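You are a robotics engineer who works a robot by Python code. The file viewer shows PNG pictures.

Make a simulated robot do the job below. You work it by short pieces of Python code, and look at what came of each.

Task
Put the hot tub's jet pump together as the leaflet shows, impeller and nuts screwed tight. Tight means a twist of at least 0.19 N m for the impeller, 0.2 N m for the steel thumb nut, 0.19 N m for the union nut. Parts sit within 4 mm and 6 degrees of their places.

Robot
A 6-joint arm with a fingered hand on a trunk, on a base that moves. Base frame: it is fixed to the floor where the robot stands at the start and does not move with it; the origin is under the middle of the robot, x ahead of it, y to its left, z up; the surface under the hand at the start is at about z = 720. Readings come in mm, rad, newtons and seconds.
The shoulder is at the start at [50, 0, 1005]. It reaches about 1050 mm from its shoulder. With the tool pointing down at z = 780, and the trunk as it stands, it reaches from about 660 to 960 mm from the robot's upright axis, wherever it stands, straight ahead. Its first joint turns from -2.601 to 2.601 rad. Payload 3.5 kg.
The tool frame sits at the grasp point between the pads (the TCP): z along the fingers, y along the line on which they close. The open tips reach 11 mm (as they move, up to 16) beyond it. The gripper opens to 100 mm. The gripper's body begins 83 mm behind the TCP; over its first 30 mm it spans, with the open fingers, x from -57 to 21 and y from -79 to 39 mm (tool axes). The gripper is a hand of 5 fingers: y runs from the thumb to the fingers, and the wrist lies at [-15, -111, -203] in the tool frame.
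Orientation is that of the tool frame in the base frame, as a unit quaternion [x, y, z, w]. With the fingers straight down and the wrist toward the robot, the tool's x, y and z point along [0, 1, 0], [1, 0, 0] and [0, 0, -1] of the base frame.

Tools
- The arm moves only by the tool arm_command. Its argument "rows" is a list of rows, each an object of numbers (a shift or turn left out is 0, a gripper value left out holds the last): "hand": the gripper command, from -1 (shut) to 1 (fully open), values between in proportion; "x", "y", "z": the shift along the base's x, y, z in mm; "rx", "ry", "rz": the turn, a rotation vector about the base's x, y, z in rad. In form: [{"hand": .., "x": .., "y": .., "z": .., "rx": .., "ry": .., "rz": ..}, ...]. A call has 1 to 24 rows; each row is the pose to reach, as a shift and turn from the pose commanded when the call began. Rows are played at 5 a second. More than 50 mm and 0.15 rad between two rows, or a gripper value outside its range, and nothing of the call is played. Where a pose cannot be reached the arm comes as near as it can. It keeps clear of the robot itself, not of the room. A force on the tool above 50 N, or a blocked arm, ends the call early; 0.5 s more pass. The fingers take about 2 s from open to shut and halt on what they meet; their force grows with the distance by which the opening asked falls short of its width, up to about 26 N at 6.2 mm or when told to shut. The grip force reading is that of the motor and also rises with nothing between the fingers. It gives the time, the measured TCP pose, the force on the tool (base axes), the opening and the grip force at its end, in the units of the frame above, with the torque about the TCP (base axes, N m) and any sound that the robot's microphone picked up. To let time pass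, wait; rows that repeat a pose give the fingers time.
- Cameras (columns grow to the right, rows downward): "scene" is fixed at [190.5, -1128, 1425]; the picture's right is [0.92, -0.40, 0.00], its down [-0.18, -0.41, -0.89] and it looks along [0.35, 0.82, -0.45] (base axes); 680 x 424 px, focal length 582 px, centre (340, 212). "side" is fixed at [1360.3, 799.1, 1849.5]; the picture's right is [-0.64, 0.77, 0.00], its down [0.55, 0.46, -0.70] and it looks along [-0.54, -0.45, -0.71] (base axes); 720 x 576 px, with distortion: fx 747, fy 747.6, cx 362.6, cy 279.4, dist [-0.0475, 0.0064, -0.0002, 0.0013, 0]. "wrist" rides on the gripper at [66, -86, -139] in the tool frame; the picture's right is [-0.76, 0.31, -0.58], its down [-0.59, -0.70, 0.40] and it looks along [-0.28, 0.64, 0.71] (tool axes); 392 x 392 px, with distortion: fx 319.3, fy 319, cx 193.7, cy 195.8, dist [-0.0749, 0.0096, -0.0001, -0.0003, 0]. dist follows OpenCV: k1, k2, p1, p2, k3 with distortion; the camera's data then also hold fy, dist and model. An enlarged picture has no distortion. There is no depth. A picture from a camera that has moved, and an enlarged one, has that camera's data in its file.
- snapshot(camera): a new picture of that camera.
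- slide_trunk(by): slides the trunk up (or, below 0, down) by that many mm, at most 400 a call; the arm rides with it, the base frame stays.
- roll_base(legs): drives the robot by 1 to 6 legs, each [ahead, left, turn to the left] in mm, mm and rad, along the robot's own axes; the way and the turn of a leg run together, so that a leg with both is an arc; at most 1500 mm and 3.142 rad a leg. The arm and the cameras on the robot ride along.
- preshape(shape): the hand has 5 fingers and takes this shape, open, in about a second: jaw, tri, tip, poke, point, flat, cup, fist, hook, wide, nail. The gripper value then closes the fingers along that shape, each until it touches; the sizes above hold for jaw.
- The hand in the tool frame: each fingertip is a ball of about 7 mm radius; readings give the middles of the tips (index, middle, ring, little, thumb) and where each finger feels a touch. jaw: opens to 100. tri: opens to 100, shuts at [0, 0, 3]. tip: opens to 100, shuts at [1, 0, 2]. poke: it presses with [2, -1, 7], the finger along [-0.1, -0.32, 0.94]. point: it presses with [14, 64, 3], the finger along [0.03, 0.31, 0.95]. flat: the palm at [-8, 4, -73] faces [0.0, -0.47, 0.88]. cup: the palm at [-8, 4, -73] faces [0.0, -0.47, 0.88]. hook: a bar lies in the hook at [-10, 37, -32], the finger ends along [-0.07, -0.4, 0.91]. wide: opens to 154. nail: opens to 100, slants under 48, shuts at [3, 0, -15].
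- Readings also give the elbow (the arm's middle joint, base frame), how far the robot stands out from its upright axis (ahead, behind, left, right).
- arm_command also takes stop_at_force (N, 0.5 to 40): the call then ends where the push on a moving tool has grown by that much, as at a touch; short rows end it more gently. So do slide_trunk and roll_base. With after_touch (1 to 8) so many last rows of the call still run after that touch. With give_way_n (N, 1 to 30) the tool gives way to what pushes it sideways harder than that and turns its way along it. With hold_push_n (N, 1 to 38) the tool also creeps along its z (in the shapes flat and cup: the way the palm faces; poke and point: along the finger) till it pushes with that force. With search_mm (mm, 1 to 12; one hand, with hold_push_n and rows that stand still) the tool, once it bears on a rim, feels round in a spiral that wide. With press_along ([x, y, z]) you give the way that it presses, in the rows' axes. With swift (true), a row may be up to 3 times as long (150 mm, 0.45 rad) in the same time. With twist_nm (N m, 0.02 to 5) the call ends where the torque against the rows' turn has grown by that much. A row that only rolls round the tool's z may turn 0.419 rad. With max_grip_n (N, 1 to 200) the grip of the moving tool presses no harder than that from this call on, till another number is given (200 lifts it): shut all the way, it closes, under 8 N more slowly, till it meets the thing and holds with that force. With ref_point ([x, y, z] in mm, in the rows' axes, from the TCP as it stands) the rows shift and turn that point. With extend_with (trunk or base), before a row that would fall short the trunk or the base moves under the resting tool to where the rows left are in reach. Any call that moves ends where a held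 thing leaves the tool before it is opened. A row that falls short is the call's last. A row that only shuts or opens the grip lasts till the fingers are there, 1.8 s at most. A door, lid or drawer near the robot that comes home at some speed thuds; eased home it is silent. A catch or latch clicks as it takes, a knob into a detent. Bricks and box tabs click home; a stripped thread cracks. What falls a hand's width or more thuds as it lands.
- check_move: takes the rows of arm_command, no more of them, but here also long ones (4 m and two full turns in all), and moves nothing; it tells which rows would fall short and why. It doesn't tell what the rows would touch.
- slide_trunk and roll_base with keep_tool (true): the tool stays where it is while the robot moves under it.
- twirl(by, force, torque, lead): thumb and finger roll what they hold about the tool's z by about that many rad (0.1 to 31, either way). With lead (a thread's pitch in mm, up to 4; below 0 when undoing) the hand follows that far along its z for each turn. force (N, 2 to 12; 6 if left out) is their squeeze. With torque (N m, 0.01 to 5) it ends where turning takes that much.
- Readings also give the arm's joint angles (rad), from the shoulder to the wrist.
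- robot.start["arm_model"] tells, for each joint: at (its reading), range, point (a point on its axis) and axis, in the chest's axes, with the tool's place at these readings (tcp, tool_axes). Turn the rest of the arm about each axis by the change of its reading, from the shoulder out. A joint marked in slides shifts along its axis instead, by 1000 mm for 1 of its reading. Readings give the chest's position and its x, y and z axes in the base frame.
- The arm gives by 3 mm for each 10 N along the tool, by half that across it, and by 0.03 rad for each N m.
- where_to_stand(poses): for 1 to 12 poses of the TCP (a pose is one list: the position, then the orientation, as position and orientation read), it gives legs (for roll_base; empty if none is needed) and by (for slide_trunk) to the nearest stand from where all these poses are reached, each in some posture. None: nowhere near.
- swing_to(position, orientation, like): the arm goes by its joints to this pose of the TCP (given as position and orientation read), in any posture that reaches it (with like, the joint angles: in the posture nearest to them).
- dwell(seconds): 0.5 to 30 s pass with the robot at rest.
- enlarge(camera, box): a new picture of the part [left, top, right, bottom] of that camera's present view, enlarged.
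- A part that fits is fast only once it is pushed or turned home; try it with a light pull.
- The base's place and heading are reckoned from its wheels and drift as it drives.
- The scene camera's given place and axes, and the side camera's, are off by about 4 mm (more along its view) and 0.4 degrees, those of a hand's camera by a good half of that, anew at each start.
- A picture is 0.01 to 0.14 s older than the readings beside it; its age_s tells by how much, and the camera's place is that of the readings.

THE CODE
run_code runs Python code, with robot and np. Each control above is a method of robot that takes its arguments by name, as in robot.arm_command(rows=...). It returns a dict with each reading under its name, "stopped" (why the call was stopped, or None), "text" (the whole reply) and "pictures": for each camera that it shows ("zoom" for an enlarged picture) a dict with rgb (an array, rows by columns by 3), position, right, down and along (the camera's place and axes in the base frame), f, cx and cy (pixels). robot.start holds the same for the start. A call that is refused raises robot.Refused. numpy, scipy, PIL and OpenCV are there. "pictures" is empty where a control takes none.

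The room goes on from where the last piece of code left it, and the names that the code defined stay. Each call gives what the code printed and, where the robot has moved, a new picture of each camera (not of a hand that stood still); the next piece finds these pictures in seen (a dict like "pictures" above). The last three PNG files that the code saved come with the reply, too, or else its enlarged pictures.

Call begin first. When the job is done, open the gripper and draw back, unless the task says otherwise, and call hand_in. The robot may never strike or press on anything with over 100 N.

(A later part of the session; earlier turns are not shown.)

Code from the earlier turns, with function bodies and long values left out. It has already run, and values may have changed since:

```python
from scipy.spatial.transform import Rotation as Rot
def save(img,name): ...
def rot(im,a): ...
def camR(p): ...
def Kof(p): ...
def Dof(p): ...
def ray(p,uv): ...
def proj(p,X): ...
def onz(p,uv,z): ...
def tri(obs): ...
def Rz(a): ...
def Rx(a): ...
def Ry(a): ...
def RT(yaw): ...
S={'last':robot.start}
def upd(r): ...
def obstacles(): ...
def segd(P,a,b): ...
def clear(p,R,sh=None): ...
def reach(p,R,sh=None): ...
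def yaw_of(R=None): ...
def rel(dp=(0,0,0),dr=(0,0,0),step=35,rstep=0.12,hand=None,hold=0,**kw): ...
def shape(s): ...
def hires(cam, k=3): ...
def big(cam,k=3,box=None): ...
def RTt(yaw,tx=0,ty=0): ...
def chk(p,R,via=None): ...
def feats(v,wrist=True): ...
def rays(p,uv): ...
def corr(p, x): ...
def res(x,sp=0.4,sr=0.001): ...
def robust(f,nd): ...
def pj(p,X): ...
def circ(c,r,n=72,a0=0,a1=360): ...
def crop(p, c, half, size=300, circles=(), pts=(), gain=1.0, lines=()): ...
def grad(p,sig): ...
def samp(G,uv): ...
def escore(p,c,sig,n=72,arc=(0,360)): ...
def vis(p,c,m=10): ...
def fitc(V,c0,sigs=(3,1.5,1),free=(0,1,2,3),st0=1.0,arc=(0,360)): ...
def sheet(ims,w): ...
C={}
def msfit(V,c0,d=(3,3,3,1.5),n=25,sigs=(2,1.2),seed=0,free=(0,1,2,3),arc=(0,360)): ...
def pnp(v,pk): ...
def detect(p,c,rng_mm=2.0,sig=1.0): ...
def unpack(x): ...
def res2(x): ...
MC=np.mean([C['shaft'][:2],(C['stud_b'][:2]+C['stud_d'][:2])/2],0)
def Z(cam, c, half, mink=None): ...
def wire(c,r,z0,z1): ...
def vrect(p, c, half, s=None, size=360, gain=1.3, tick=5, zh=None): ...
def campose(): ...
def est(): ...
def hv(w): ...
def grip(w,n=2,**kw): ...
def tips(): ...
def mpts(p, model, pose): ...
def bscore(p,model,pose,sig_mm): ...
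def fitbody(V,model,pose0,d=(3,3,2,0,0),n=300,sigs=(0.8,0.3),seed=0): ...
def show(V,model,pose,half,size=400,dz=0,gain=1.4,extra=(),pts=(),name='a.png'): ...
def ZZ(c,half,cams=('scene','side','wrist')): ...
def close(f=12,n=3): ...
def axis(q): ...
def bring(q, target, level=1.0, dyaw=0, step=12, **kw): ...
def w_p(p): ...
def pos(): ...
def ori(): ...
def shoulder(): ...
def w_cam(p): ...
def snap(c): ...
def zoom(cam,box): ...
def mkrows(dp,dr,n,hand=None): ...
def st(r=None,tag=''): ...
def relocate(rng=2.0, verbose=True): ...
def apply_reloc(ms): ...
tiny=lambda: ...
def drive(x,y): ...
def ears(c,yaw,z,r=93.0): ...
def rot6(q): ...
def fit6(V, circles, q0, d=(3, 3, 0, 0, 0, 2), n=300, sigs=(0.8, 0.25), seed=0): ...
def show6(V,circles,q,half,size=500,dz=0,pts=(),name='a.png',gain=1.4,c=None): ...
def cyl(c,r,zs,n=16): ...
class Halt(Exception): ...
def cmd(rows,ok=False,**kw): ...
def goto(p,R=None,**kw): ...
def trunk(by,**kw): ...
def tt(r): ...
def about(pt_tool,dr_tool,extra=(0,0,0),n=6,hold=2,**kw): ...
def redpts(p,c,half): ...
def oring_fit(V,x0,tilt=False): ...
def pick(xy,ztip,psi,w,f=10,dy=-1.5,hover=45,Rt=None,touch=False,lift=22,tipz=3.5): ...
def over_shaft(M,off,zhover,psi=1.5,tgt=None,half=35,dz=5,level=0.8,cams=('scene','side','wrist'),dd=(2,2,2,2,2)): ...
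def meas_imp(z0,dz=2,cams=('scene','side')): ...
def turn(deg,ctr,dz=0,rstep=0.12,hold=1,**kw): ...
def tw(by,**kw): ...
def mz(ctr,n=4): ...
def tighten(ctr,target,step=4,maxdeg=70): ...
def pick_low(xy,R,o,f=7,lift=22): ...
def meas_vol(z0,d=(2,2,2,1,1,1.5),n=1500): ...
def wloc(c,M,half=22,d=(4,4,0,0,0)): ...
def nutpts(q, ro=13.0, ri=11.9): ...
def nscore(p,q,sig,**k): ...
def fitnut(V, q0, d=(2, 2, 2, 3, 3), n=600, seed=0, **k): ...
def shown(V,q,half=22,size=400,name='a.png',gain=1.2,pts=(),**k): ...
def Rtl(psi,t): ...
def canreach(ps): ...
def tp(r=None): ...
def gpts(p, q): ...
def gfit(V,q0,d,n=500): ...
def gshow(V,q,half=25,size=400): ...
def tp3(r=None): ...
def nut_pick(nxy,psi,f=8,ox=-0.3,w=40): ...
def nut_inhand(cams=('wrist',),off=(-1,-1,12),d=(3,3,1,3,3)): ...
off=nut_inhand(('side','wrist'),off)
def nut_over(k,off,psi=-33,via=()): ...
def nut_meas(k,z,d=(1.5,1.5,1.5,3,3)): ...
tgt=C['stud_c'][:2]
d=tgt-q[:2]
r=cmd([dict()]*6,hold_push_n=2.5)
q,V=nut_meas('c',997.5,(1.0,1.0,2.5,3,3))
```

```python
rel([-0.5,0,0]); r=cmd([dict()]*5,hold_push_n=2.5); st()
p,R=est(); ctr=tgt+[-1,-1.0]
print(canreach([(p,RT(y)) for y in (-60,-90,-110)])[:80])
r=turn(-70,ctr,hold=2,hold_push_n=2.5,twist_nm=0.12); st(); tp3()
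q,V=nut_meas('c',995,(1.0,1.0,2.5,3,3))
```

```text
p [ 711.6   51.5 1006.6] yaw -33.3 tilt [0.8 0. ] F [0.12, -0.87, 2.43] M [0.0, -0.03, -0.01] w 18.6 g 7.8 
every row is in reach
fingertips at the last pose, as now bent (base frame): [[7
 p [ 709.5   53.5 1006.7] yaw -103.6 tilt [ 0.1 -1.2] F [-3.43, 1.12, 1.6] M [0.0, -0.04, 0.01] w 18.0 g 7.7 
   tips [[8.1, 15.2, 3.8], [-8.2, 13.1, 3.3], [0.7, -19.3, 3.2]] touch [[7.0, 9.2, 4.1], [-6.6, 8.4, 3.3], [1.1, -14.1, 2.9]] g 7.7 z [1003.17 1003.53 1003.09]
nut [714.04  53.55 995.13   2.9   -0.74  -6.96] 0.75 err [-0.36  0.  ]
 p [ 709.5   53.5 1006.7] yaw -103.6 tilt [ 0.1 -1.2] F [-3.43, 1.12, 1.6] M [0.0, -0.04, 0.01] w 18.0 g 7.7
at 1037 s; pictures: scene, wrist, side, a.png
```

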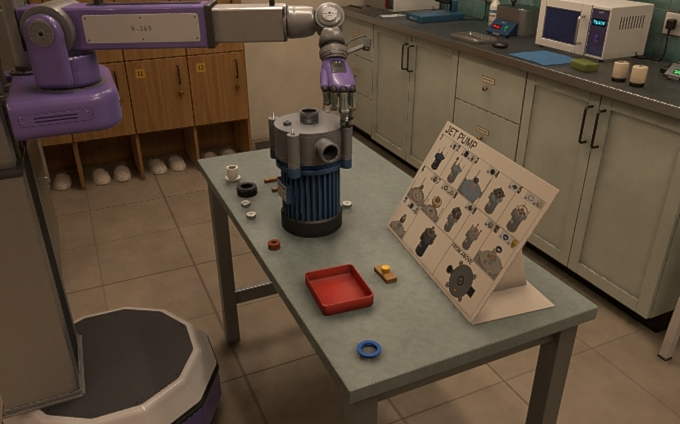

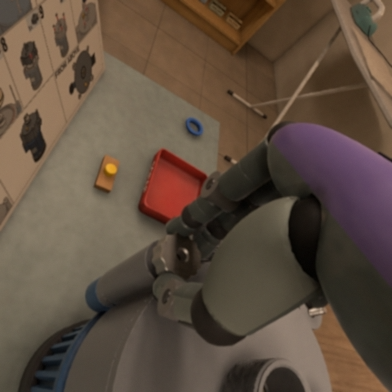

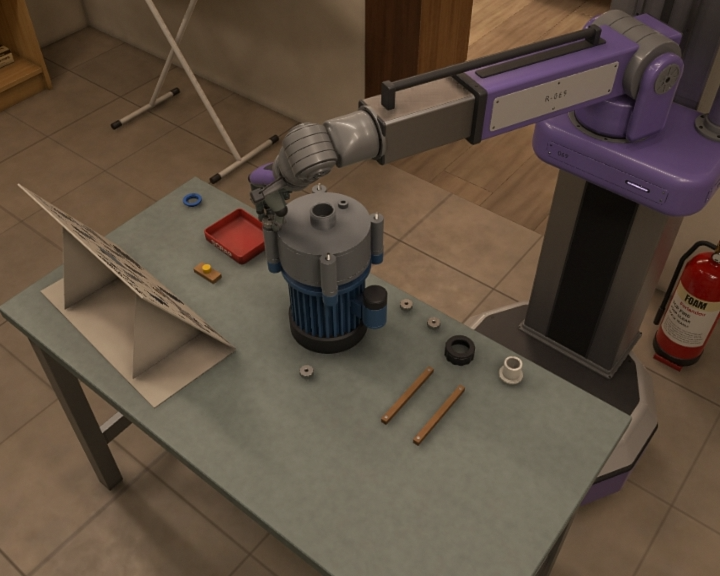

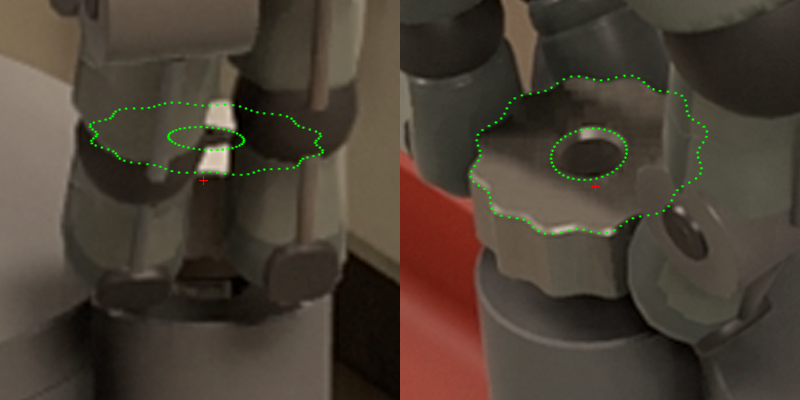

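```python
def nut_centre(k,z,psi,sh,w=38,h=10.5,ox=0.0,oy=-0.5):
    tgt=C['stud_'+k][:2]; R=RT(psi); o=np.array([ox,oy,3.5])
    p,_=est()
    if S['last']['shape']!=sh:
        if p[2]<1040: rel([0,0,1045-p[2]],step=10)
        goto(np.r_[tgt,1045],R,fix=0); shape(sh)
    grip(w,max_grip_n=200)
    goto(np.r_[tgt,z+40]-R@o,R,step=12,hold=1)
    V=ZZ([*tgt,z+6],22); qt,s=fitnut(V[:2],[*tgt,z],(0.5,0.5,2,0,0),n=200); qw,s2=fitnut(V[2:],qt,(3,3,0,0,0),n=200)
    print('true',qt,round(s,2),'wrist off',qw[:2]-qt[:2],round(s2,2)); assert s2>0.8
    p,Rr=est(); g=np.r_[qw[:2],qt[2]+h]
    rel(g+[0,0,9]-(p+Rr@o),Rot.from_matrix(R@Rr.T).as_rotvec(),step=7,hold=1)
    p,Rr=est(); d=g-(p+Rr@o); r=rel(d*[.7,.7,1],step=1.5,hold=1,stop_at_force=3); p,Rr=est(); print('left',g-(p+Rr@o),r['stopped'] or ''); return qt,qw
cmd([dict(hand=hv(w)) for w in (28,34,40,40)],ok=True)
qt,qw=nut_centre('c',995.1,-33,'tip')
r=tw(6.3,force=6,torque=0.1,lead=1.0); print(r['text'][-400:])
q,V=nut_meas('c',994,(0.5,0.5,2.5,2,2))
```

```text
true [714.37  53.4  995.24   0.     0.    -7.94] 1.21 wrist off [-1.38  0.43] 1.32
left [-0.72 -0.76  1.06] 
 p [ 712.7   54.8 1007.9] yaw -32.9 tilt [-0.1  0.1] F [0.09, -0.22, -0.18] M [0.01, 0.03, -0.03] w 29.1 g 0.0 fingers rolled: 6.301| strokes: 11
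4, 1.592, 0.0, 0.073, 0.0, -0.946, 0.003]
elbow: [524.2, 142.2, 1209.4]
trunk travel left (down, up): [-695.0, 15.0]
robot x, y, heading: [95.8, 393.6, -0.012]
stands out: [659.0, 312.0, 310.0, 412.0]
chest position: [97.8, 397.0, 1199.6]
chest axes: [[0.9999, -0.0163, -0.0006], [0.0163, 0.9999, 0.0001], [0.0006, -0.0001, 1.0]]
stops so far: 1, the hardest at 55 N
fingers rolled: 6.301
strokes: 11
nut [714.46  53.55 994.13  -0.32  -0.55  -7.42] 1.27 err [0.06 0.  ]
 p [ 712.7   54.8 1007.9] yaw -32.9 tilt [-0.1  0.1] F [0.09, -0.22, -0.18] M [0.01, 0.03, -0.03] w 29.1 g 0.0 fingers rolled: 6.301| strokes: 11
at 1077 s; pictures: scene, wrist, side, a.png
```

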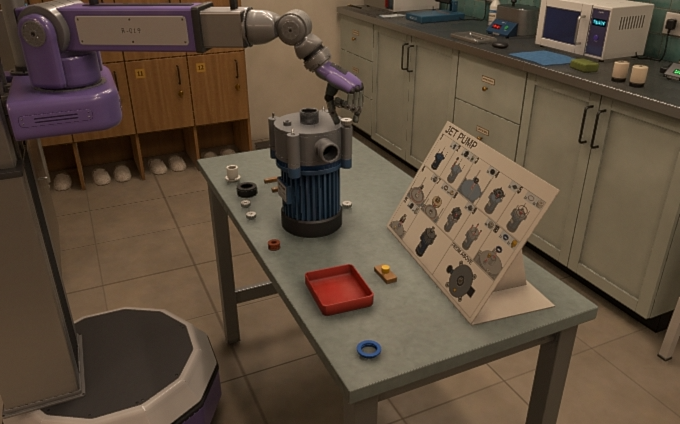

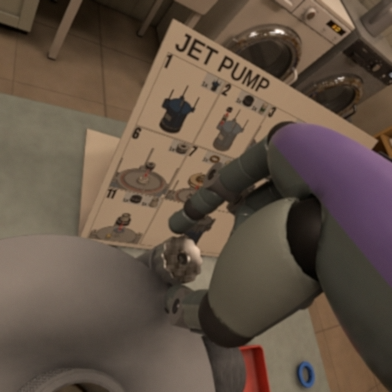

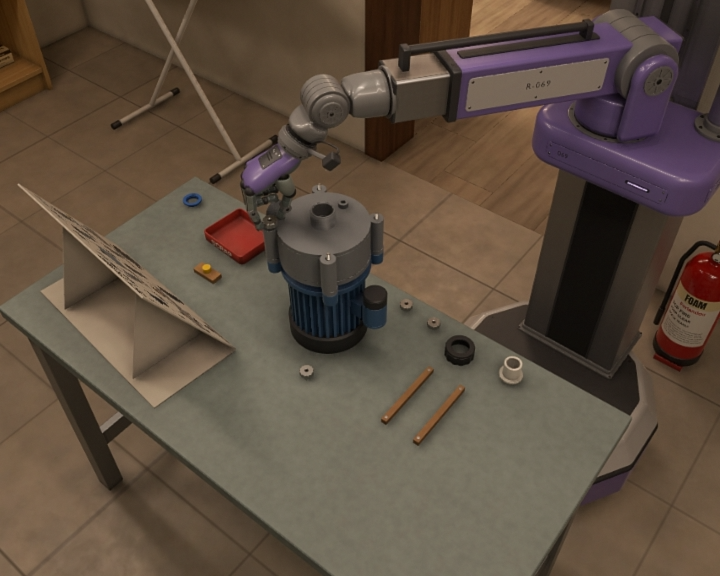

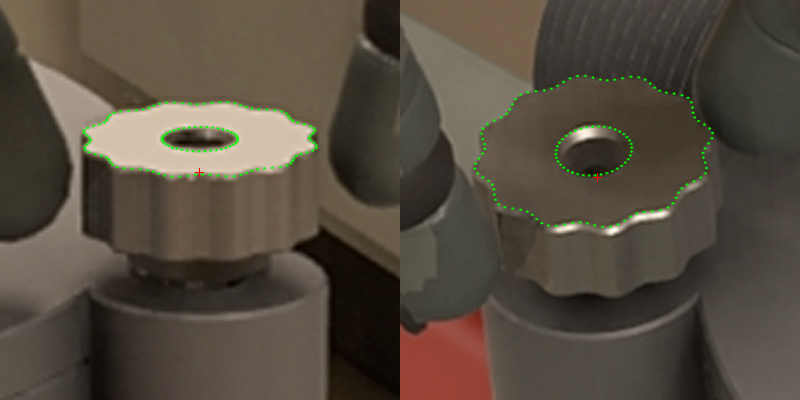

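```python
def nut_run(k,z,maxn=4):
    for i in range(maxn):
        r=tw(12.6,force=6,torque=0.1,lead=1.1); t=r['text']; print(t[t.find('stops so far'):].replace('\n',' | '))
        q,V=nut_meas(k,max(z-2,991),(0.5,0.5,2.5,2,2)); z=q[2]
        if 'fingers rolled: 12.' not in t: break
    return q,V
q,V=nut_run('c',994.1,2)
```

```text
p [ 713.6   54.5 1006.3] yaw -32.9 tilt [-0.1  0.1] F [-0.85, 0.62, 0.0] M [-0.03, 0.0, 0.02] w 21.0 g 0.0 fingers rolled: 12.549| strokes: 21
stops so far: 1, the hardest at 55 N | fingers rolled: 12.549 | strokes: 21
nut [714.49  53.57 992.39  -0.4   -0.4    1.42] 1.29 err [0.1  0.02]
 p [ 713.6   54.5 1006.3] yaw -32.9 tilt [-0.1  0.1] F [-0.85, 0.62, 0.0] M [-0.03, 0.0, 0.02] w 21.0 g 0.0 fingers rolled: 12.549| strokes: 21
 p [728.4  54.7 998.7] yaw -108.7 tilt [-0.2 -0.1] F [0.11, -0.01, 0.18] M [0.0, 0.03, 0.01] w 30.7 g 0.0 fingers rolled: 6.737| strokes: 12| stopped: the twist at the wrist rose to the torque asked for
stops so far: 1, the hardest at 55 N | fingers rolled: 6.737 | strokes: 12 | stopped: the twist at the wrist rose to the torque asked for
nut [713.69  52.19 992.64   0.9   -0.65   3.02] 0.69 err [-0.7  -1.36]
 p [728.4  54.7 998.7] yaw -108.7 tilt [-0.2 -0.1] F [0.11, -0.01, 0.18] M [0.0, 0.03, 0.01] w 30.7 g 0.0 fingers rolled: 6.737| strokes: 12| stopped: the twist at the wrist rose to the torque asked for
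at 1173 s; pictures: scene, wrist, side, a.png
```

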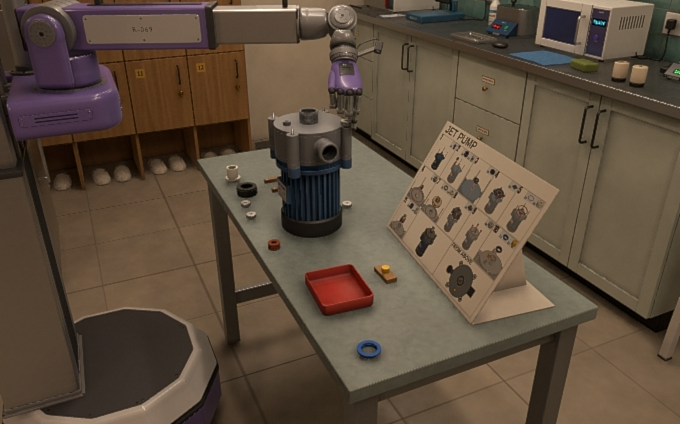

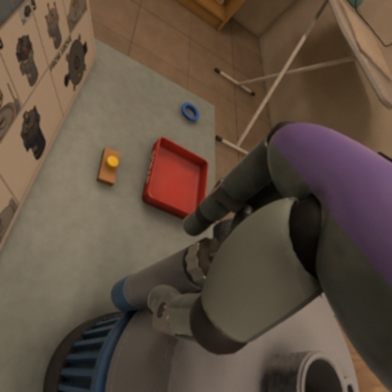

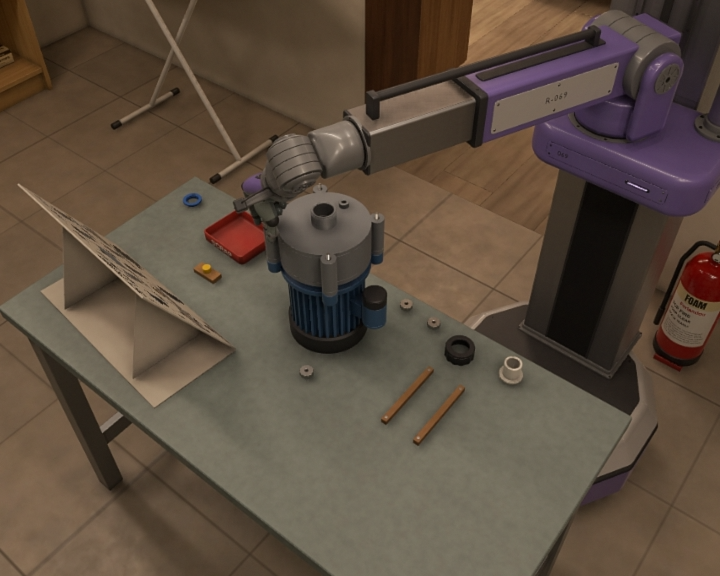

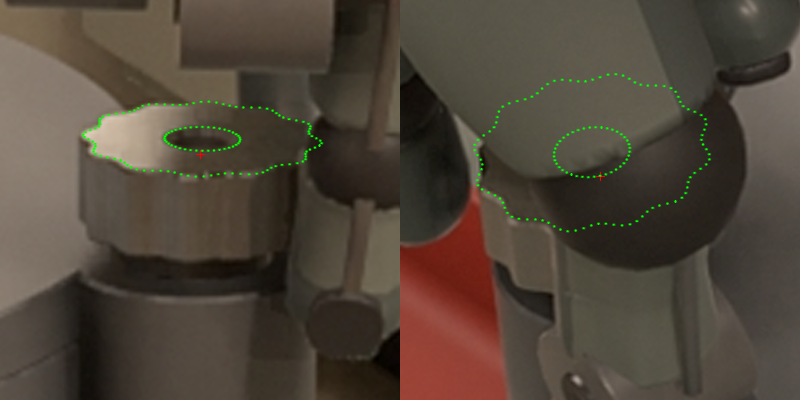

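```python
grip(44); rel([0,0,45],step=6); goto([714,53,1060],-33)
q,V=nut_meas('c',992,(0.5,0.5,2.5,2,2))
Me=[('c',12.3,0)]
qe,s=fitbody(V,[('f',12.3,0)],[715,52.4,991],(1.5,1.5,1.5,0,0)); print('ear',qe,s)
qc,s=fitbody(V[:1],[('f',7.7,0)],[714.4,53.55,991.5],(0,0,1.5,0,0)); print('collar',qc,s)
save(np.hstack([crop(v,[714.4,53.5,996],18,600,gain=1.6) for v in V]),'b.png')
```

```text
nut [714.03  53.24 992.17   0.83   0.05  -0.08] 1.2 err [-0.37 -0.31]
 p [ 712.7   52.6 1060.3] yaw -33.3 tilt [-0.1  0.1] F [-0.1, 0.1, 0.2] M [0.01, -0.01, -0.01] w 34.0 g 0.0 
ear [713.91  53.11 991.33   0.     0.  ] 1.0908807412430976
collar [714.4   53.55 993.38   0.     0.  ] 1.0185712516232042
at 1183 s; pictures: scene, wrist, side, a.png, b.png
```

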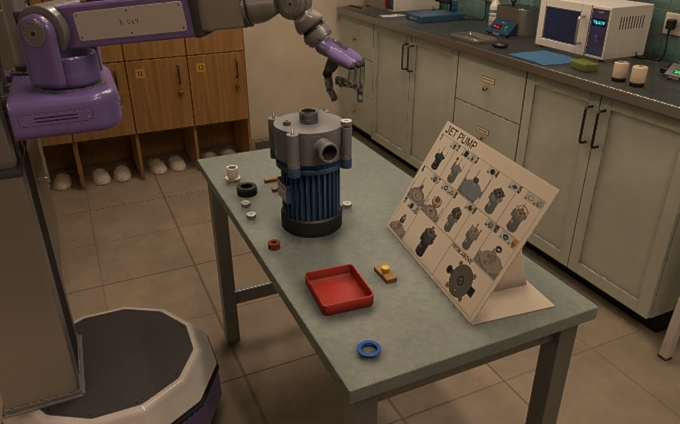

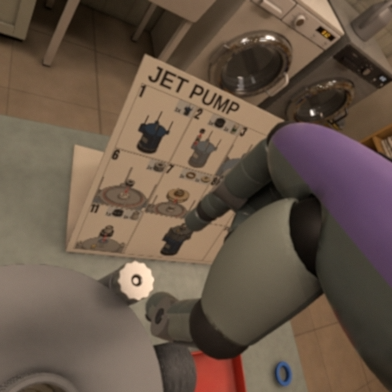

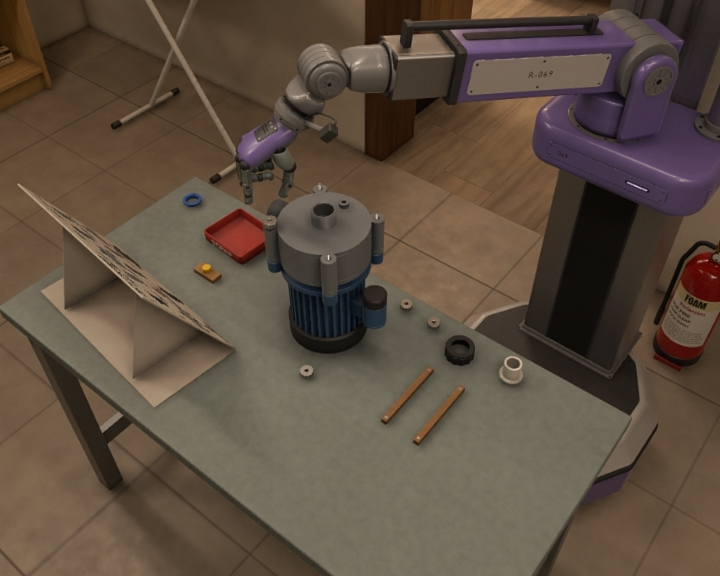

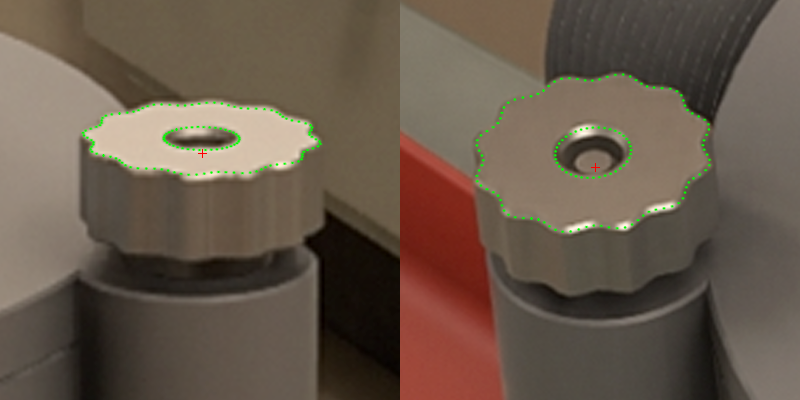

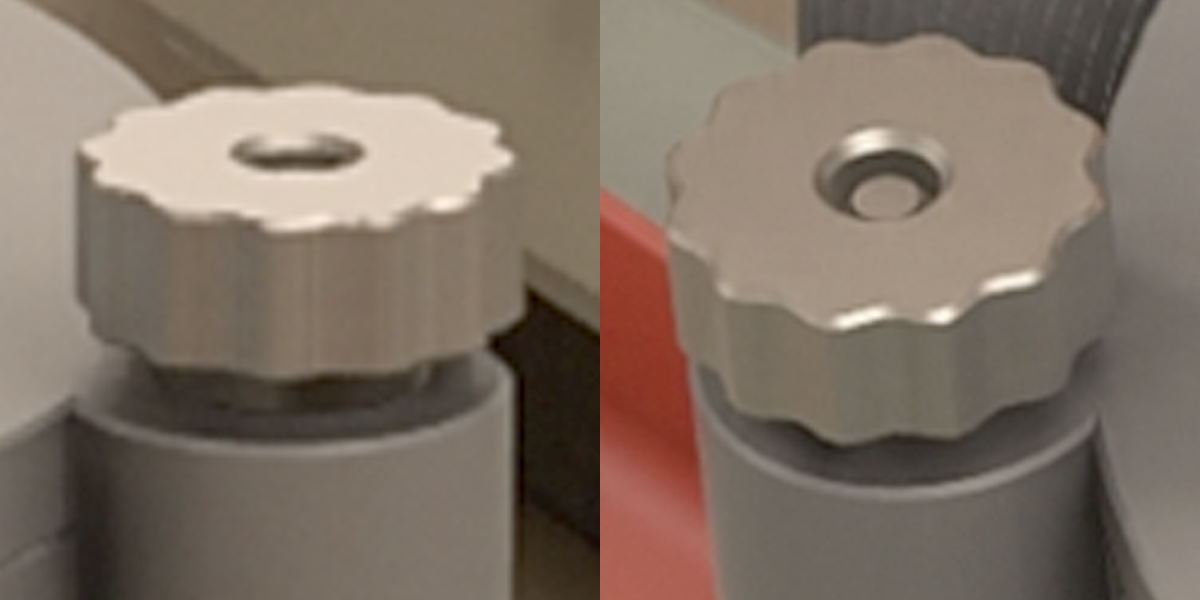

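```python
def meas_stud(k):
    c=C['stud_'+k]; V=ZZ(c[:3]-[0,0,4],14,('scene','side')); q,s=fitbody(V,[('c',2.0,0),('s',2.95,-10,-1.5)],c[:3],(1.5,1.5,1,0,0)); print(k,q[:3],q[:3]-c[:3],round(s,2)); return q,V
for k in 'abd': meas_stud(k)
q,V,s=meas_vol(924)
qt,qw=nut_centre('c',992.1,-10,'tri',w=42,h=9.0,ox=0,oy=-1.0); st(); tp3()
r=cmd([dict(hand=-1)]*5,max_grip_n=22); st(); tp3(); ctr=qw[:2].copy(); print(mz(ctr)); tiny()
```

```text
a [ 579.84  181.68 1003.36] [0.17 0.09 0.34] 1.04
b [ 581.91   49.42 1002.56] [-1.08 -0.72 -0.93] 0.93
d [ 712.74  188.04 1002.13] [ 1.69  3.02 -1.25] 0.95
volute [ 646.6   117.59  924.13   -0.02    0.11 -178.81] 1.1
true [714.04  52.91 992.37   0.     0.    -0.5 ] 1.19 wrist off [-0.95  0.94] 1.09
left [-0.58  0.26  1.04] 
 p [ 714.    53.9 1003.5] yaw -10.3 tilt [-0.4  0.3] F [-0.3, 0.0, 0.1] M [-0.03, -0.05, 0.02] w 41.1 g 0.0 
   tips [[7.6, 28.1, 4.4], [-9.3, 27.8, 3.9], [0.0, -28.8, 2.8]] touch None g 0.0 z [ 999.25  999.73 1001.21]
 p [ 713.6   54.1 1003.3] yaw -10.2 tilt [-0.4  0.3] F [-0.5, -0.18, 0.11] M [0.0, -0.02, 0.0] w 19.4 g 15.3 
   tips [[7.7, 14.3, 2.8], [-10.3, 13.1, 2.8], [-0.7, -19.0, 1.9]] touch [[5.0, 10.0, 2.9], [-6.5, 9.5, 3.6], [0.3, -14.6, 1.0]] g 15.3 z [1000.79 1000.78 1001.89]
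(-0.005373918288550205, array([-1.6 , -0.08, -0.27]))
at 1202 s; pictures: scene, wrist, side, a.png
```

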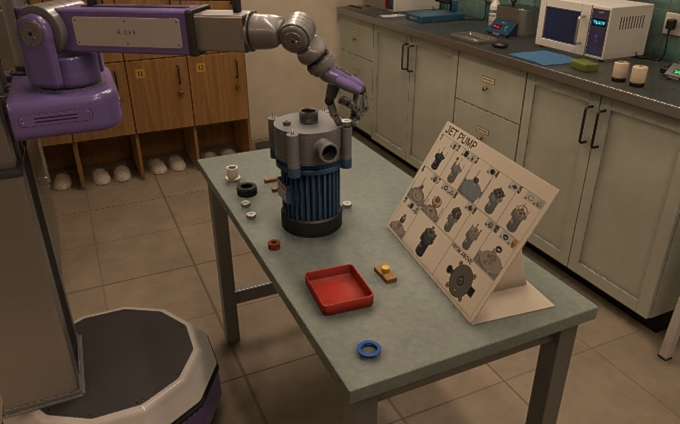

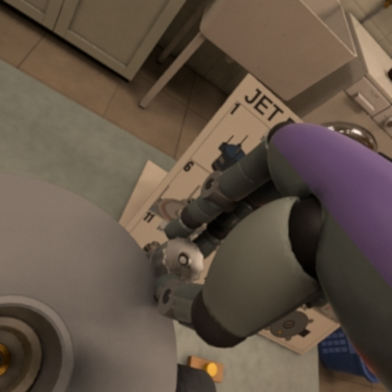

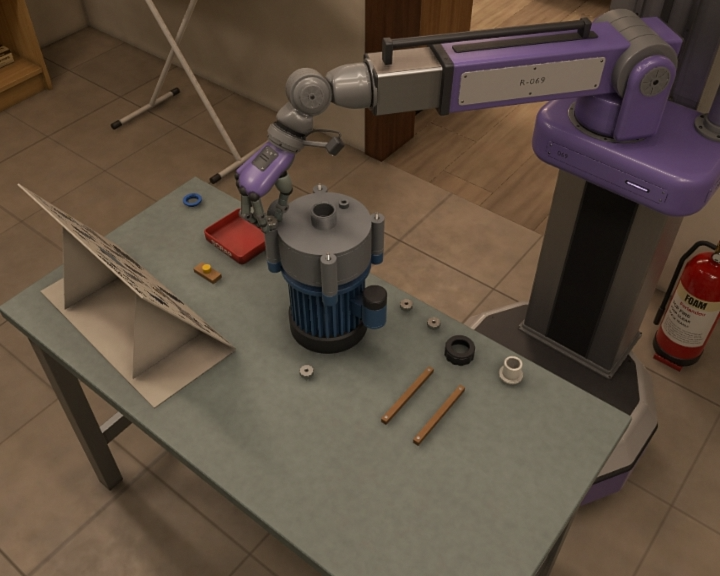

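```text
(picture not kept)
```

```python
r=cmd([dict(hand=-1)]*4,max_grip_n=24); tp3()
m=tighten(ctr,0.26,step=4,maxdeg=48); tp3()
```

```text
tips [[10.0, 13.0, 2.5], [-9.5, 13.3, 3.9], [0.4, -20.6, 2.8]] touch [[6.1, 10.2, 3.9], [-5.9, 10.6, 3.2], [0.1, -15.1, 2.4]] g 17.7 z [1001.4   999.98 1001.26]
[(4, 0.087), (8, 0.136), (12, 0.212), (16, 0.22), (20, 0.227), (24, 0.221), (28, 0.257), (32, 0.239), (36, 0.204), (40, 0.291), ('check', 0.278)] F [-6.1 -3.3  1.1] w 12.9 g 23.3
 p [ 711.5   53.4 1004.2] yaw -49.7 tilt [-0.4 -0. ] F [-5.95, -3.66, 0.82] M [-0.05, -0.01, 0.26] w 12.9 g 23.3 
   tips [[8.9, 13.9, 3.9], [-8.7, 12.9, 4.4], [0.3, -18.5, 1.4]] touch [[8.5, 10.0, 4.0], [-6.9, 9.5, 4.2], [2.3, -14.3, 1.5]] g 23.3 z [1000.4   999.98 1003.09]
at 1222 s; pictures: scene, wrist, side
```

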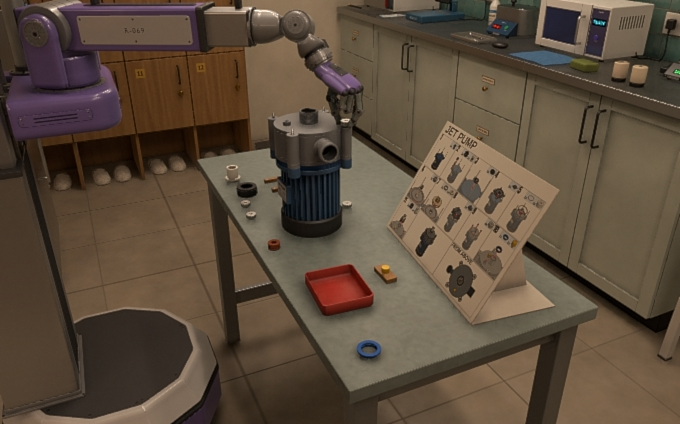

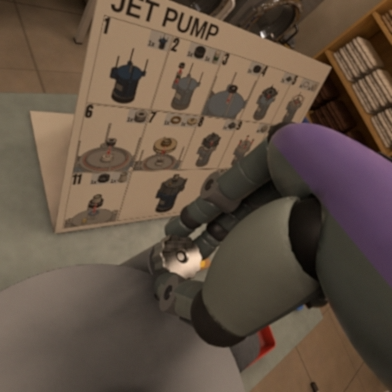

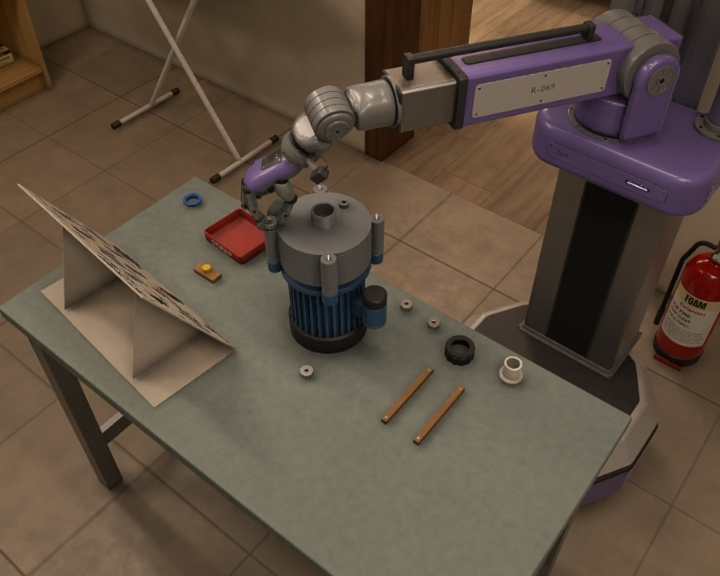

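```python
cmd([dict(hand=hv(w)) for w in (24,32,42,42)],ok=True); st(); rel([0,0,45],step=7)
q,V=nut_meas('c',992,(0.7,0.7,1.5,2,2)); NUT={'c':q.copy()}
ims=[]
for k in 'abd':
    c=C['stud_'+k]; V=ZZ(c[:3]-[0,0,4],14,('scene','side')); ims.append(np.vstack([crop(v,c[:3]-[0,0,4],12,360,circles=[(0,0,0,0),(*c[:3],2.0),(c[0],c[1],c[2]-6,3.0)],gain=1.3) for v in V]))
save(np.hstack(ims),'b.png')
```

```text
p [ 711.8   52.6 1004.9] yaw -49.7 tilt [-0.4 -0. ] F [-1.0, -0.74, 0.48] M [0.03, -0.01, -0.01] w 41.9 g 0.1 
nut [714.04  53.19 992.17   1.     0.32   7.56] 1.17 err [-0.36 -0.35]
 p [ 713.8   54.5 1049.7] yaw -50.1 tilt [-0.4  0.2] F [-0.6, -0.3, -0.4] M [0.0, 0.01, 0.01] w 42.4 g 0.1
at 1227 s; pictures: scene, wrist, side, a.png, b.png
```

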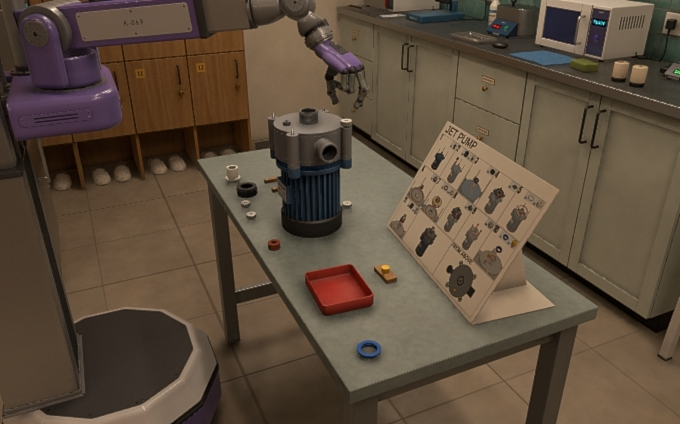

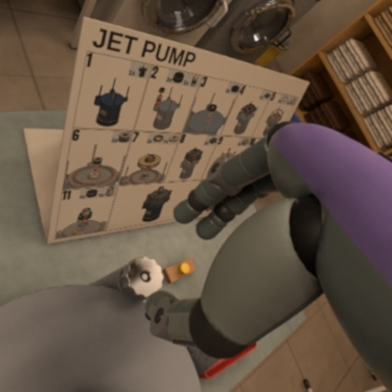

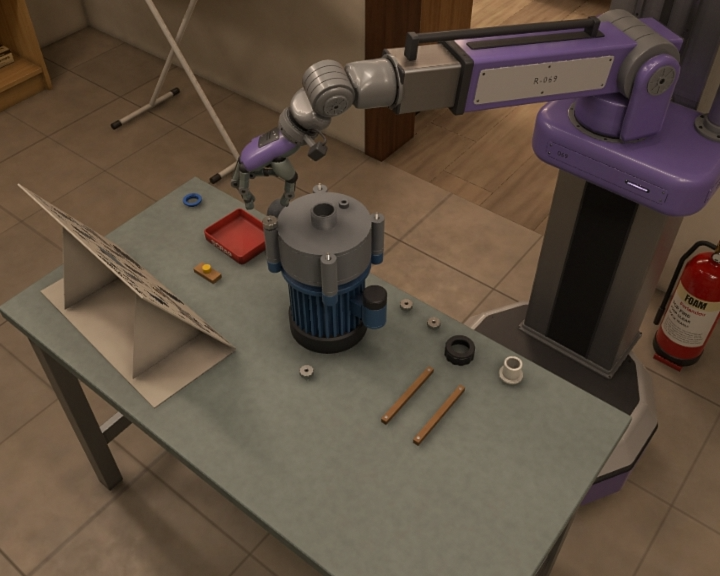

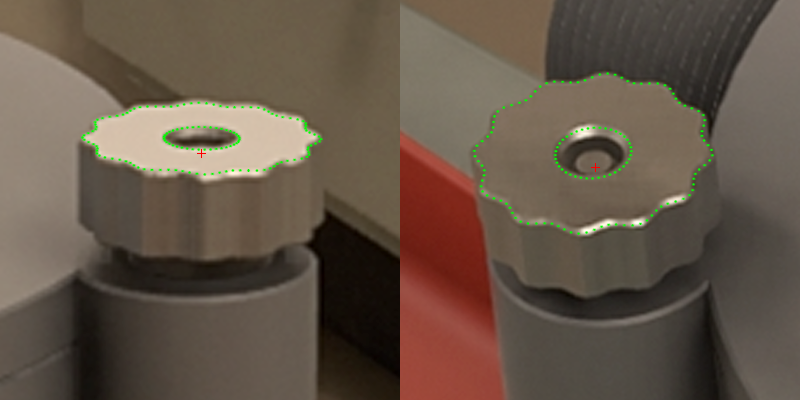

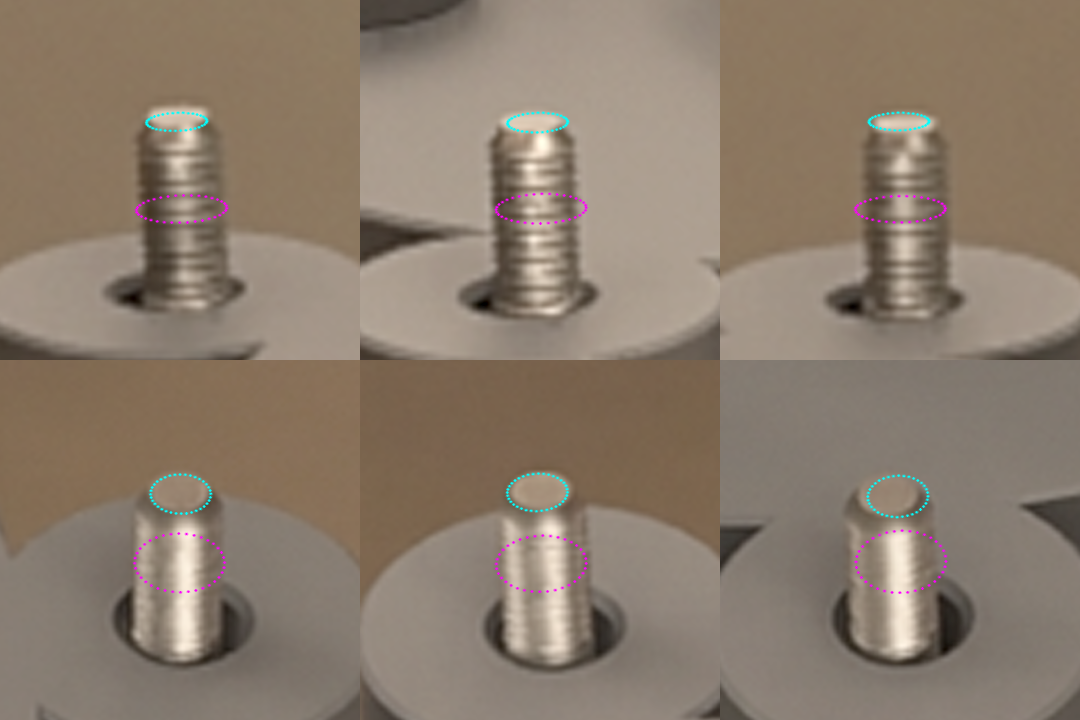

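```python
goto([800,250,1070],-50); shape('tip'); grip(38,max_grip_n=200)
nxy=C['n3'][:2].copy(); o=np.array([0,-0.5,3.5]); R=Rtl(-60,-25)
out=np.array([0.92,0.39,0])
def handpts(p,R):
    P=[(-58,y,z) for y in (-60,-30,0,30,45) for z in (-60,-83,-127)]+[(-50,y,z) for y in (-20,0,30) for z in (-30,-45)]+[(-36,20,-21),(-15,25,-21),(0,40,0),(0,-40,0),(24,-79,-100),(-57,-79,-110)]
    return p+np.array(P,float)@R.T
H=handpts(np.r_[nxy,728]-R@o,R); print('min radius from motor axis',np.linalg.norm(H[:,:2]-MC[:2],axis=1).min(),'min z',H[:,2].min(),clear(np.r_[nxy,728]-R@o,R),reach(np.r_[nxy,728]-R@o,R))
goto(np.r_[nxy,1000]+out*90-R@o,R); goto(np.r_[nxy,770]+out*70-R@o,R); goto(np.r_[nxy,755]-R@o,R,step=8,stop_at_force=4,hold=1); st()
c=np.r_[nxy,719.8]; V=ZZ(c+[0,0,8],22,('wrist',)); qn,s=fitnut(V,c,(3,3,0,0,0),n=200); print('seen',qn[:2]-nxy,round(s,2)); shown(V,qn)
```

```text
min radius from motor axis 98.88391023143716 min z 731.1720772546282 30.393576081619756 {'ext': 699, 'elev': -24, 'j6': 67}
 p [768.9 170.2 758.9] yaw -59.8 tilt [-21.1 -12. ] F [-0.3, 0.2, -0.8] M [0.0, 0.01, -0.02] w 38.3 g 0.1 
seen [-0.46  0.28] 1.09
at 1240 s; pictures: scene, wrist, side, a.png
```

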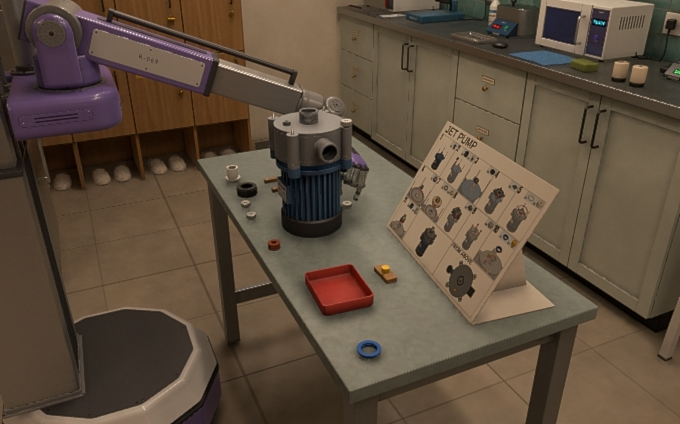

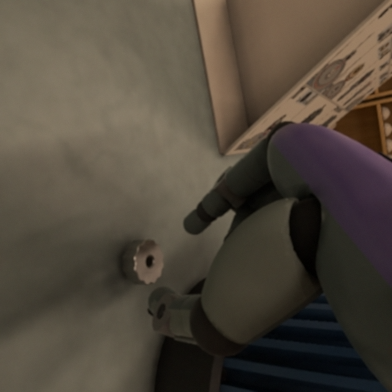

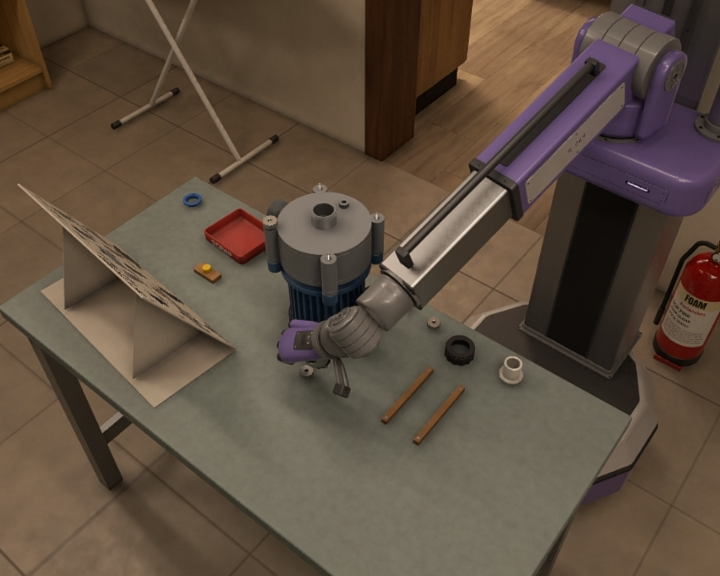

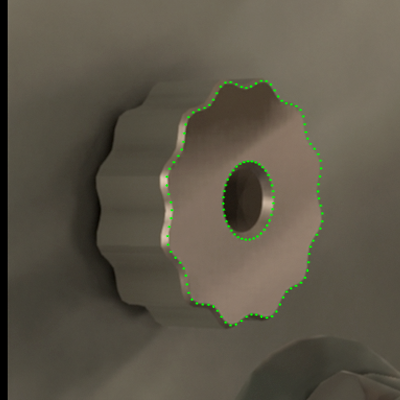

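```python
p,Rr=est(); r=rel(np.r_[qn[:2],738]-(p+Rr@o),step=6,hold=1,stop_at_force=4)
p,Rr=est(); d=qn[:2]-(p+Rr@o)[:2]; print('corr',d,r['stopped'])
r=rel([0.6*d[0],0.6*d[1],-14],step=1,stop_at_force=1.5,hold=1); st(); tp()
r=cmd([dict(hand=-1)]*8,max_grip_n=4); tp()
r=rel([0,0,4],step=2); tp()
r=rel([55,30,0],step=8); tp(); r=rel([30,90,0],step=10); tp()
r=rel([0,0,-8],step=1,stop_at_force=1.2,hold=1); st(); tp()
r=cmd([dict(hand=hv(w)) for w in (30,34,40,40,40)],ok=True); rel([0,0,35],step=8)
p,Rr=est(); c=np.r_[(p+Rr@o)[:2],719.8]; V=ZZ(c+[0,0,8],24,('wrist',)); qn,s=fitnut(V,c,(4,4,0,0,0),n=300); print('seen',qn,round(s,2)); shown(V,qn)
```

```text
corr [0.42 0.14] None
 p [768.9 168.8 731.9] yaw -59.6 tilt [-21. -12.] F [0.2, 0.8, 0.0] M [-0.01, 0.0, 0.02] w 39.1 g 0.2 stopped in row 13: the force on the tool changed by as much as was asked; the commanded pose now lies on the row's line, as far along as the tool got
   tips [[-0.3, 24.6, 3.7], [0.2, -27.4, 3.2]] touch None g 0.2 z [728.94 729.48]
   tips [[1.0, 16.8, 3.0], [-0.5, -18.8, 3.6]] touch [[-0.2, 12.2, 4.5], [1.4, -14.4, 3.1]] g 2.9 z [729.13 729.42]
   tips [[1.0, 16.8, 3.0], [-0.5, -18.8, 3.6]] touch [[0.9, 12.2, 4.3], [1.1, -12.8, 1.9]] g 3.1 z [732.45 732.76]
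   tips [[1.0, 16.8, 3.0], [-0.5, -18.8, 3.6]] touch [[0.5, 12.1, 4.2], [1.4, -12.6, 2.4]] g 2.7 z [732.5  732.78]
   tips [[1.0, 16.8, 3.0], [-0.5, -18.8, 3.6]] touch [[-0.4, 12.1, 4.2], [-0.1, -13.0, 3.6]] g 3.4 z [732.08 732.31]
 p [854.4 288.1 731.5] yaw -59.8 tilt [-21.1 -12. ] F [-0.2, 0.6, -0.1] M [0.02, -0.01, 0.01] w 25.9 g 3.2 stopped in row 5: the force on the tool changed by as much as was asked; the commanded pose now lies on the row's line, as far along as the tool got
   tips [[1.0, 16.8, 3.0], [-0.5, -18.8, 3.6]] touch [[0.2, 11.9, 4.2], [0.7, -15.0, 3.9]] g 3.2 z [727.75 728.07]
seen [853.04 287.13 719.8    0.     0.    -4.49] 1.21
at 1266 s; pictures: scene, wrist, side, a.png
```

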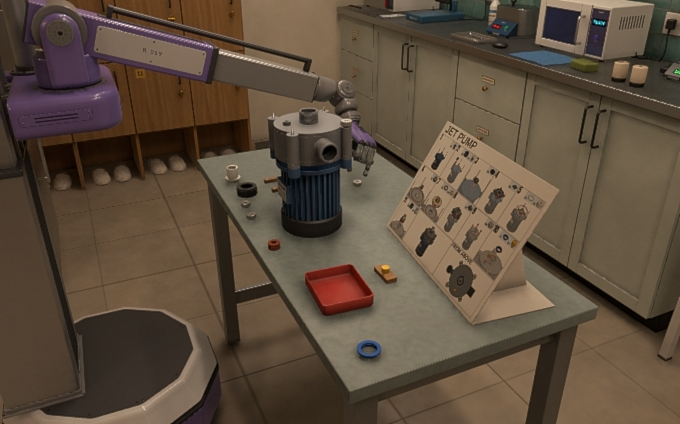

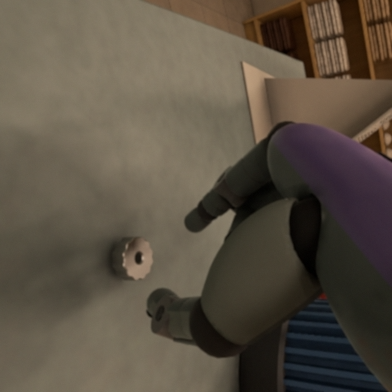

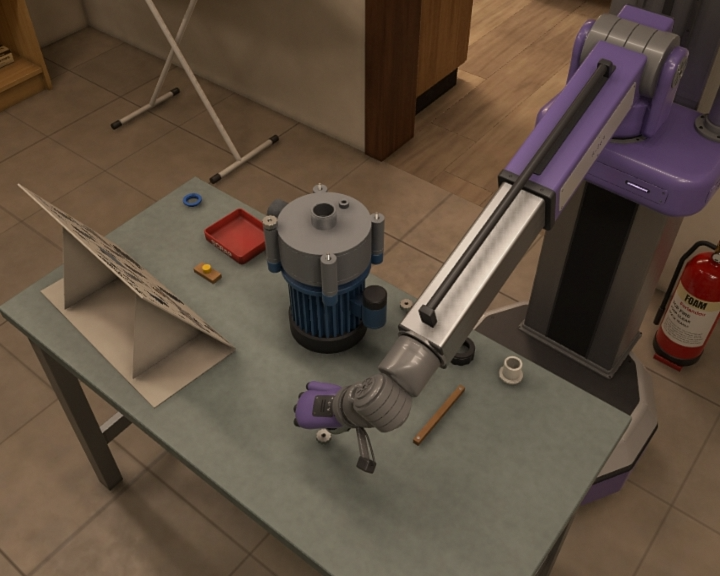

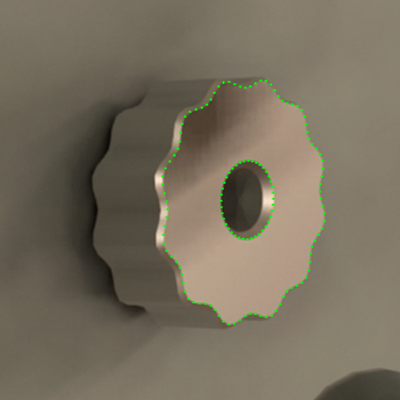

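```python
nxy=qn[:2].copy(); goto(np.r_[nxy,795],RT(-45)); shape('tri')
nut_pick(nxy,-45,ox=-0.8)
rel([0,20,10],step=20); rel([0,-20,-10],step=20,hold=3); tp3()
off=nut_inhand(('side','wrist'))
```

```text
seen [-0.47 -0.6 ] 1.4
corr [-0.39  0.37]
nut in tool [-0.93 -0.8  12.12]
   tips [[9.1, 27.1, 4.4], [-9.6, 27.3, 4.4], [1.1, -27.5, 3.0]] touch [None, [-12.9, 28.9, 11.5], None] g 0.0 z [727.38 727.41 729.03]
   tips [[9.7, 13.5, 4.5], [-9.8, 15.4, 3.6], [0.5, -20.6, 2.8]] touch [[5.9, 9.2, 3.1], [-7.5, 10.4, 5.0], [-1.5, -14.5, 3.1]] g 6.0 z [726.68 727.61 728.53]
   tips [[9.7, 13.5, 4.5], [-9.8, 15.4, 3.6], [0.5, -20.6, 2.8]] touch [[6.3, 8.8, 2.6], [-8.3, 10.1, 4.2], [-1.4, -14.3, 2.2]] g 6.7 z [736.77 737.7  738.59]
   tips [[8.5, 12.6, 3.9], [-8.3, 14.2, 4.1], [-0.2, -19.9, 3.4]] touch [[5.6, 7.9, 3.1], [-8.2, 9.3, 3.9], [-1.4, -14.8, 3.5]] g 7.8 z [737.26 737.11 737.89]
[852.43 286.73 726.57   1.42   1.4   -4.68] 1.07 in tool [-2.46 -0.14 14.67]
at 1282 s; pictures: scene, wrist, side, a.png
```

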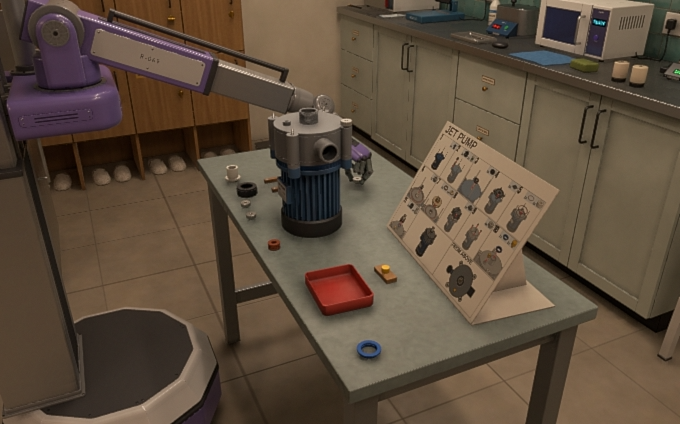

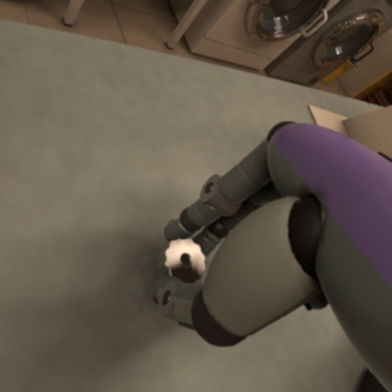

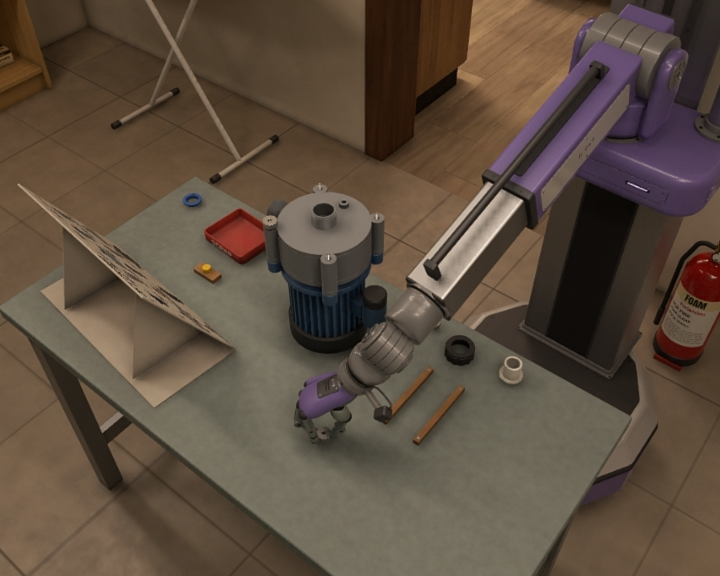

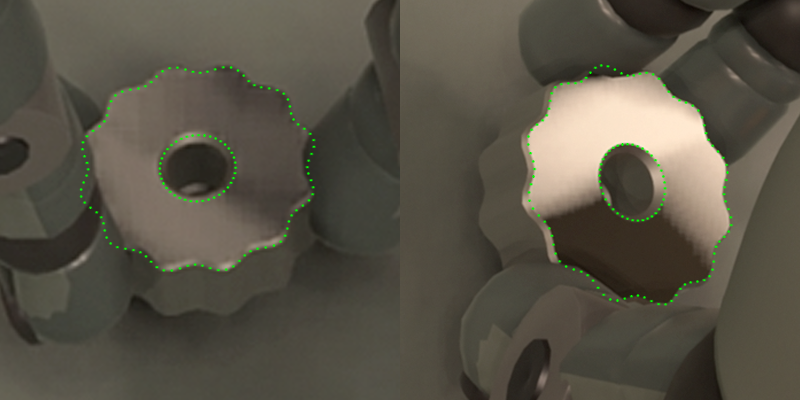

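```python
off=np.array([-1.3,-0.8,12.2]); C['stud_d'][:2]+=[0.3,-0.1]
q,V=nut_over('d',off,psi=-40,via=[([850,287,1060],-40)])
```

```text
tips [[8.5, 12.6, 3.9], [-8.3, 14.2, 4.1], [-0.2, -19.9, 3.4]] touch [[6.3, 8.0, 2.5], [-7.9, 9.7, 3.5], [-1.8, -14.3, 3.2]] g 7.8 z [1057.06 1056.81 1057.55]
   tips [[7.8, 13.4, 3.9], [-9.1, 14.5, 3.6], [0.0, -19.7, 1.8]] touch [[6.1, 9.4, 3.2], [-7.9, 10.1, 3.7], [-2.0, -14.2, 3.9]] g 5.7 z [1021.37 1021.73 1023.47]
hover [ 711.37  183.97 1014.04    1.09   -0.46    1.56] 1.12 in tool [-0.89 -0.14 11.24]
nut [ 711.23  185.64 1007.68   -0.11   -1.65    0.22] 1.15 err [-0.13  0.72]
 p [ 712.1  186.2 1018.9] yaw -39.8 tilt [ 0.5 -0.5] F [0.8, -0.3, -0.6] M [0.02, -0.02, 0.0] w 19.9 g 6.1
at 1290 s; pictures: scene, wrist, side, a.png
```

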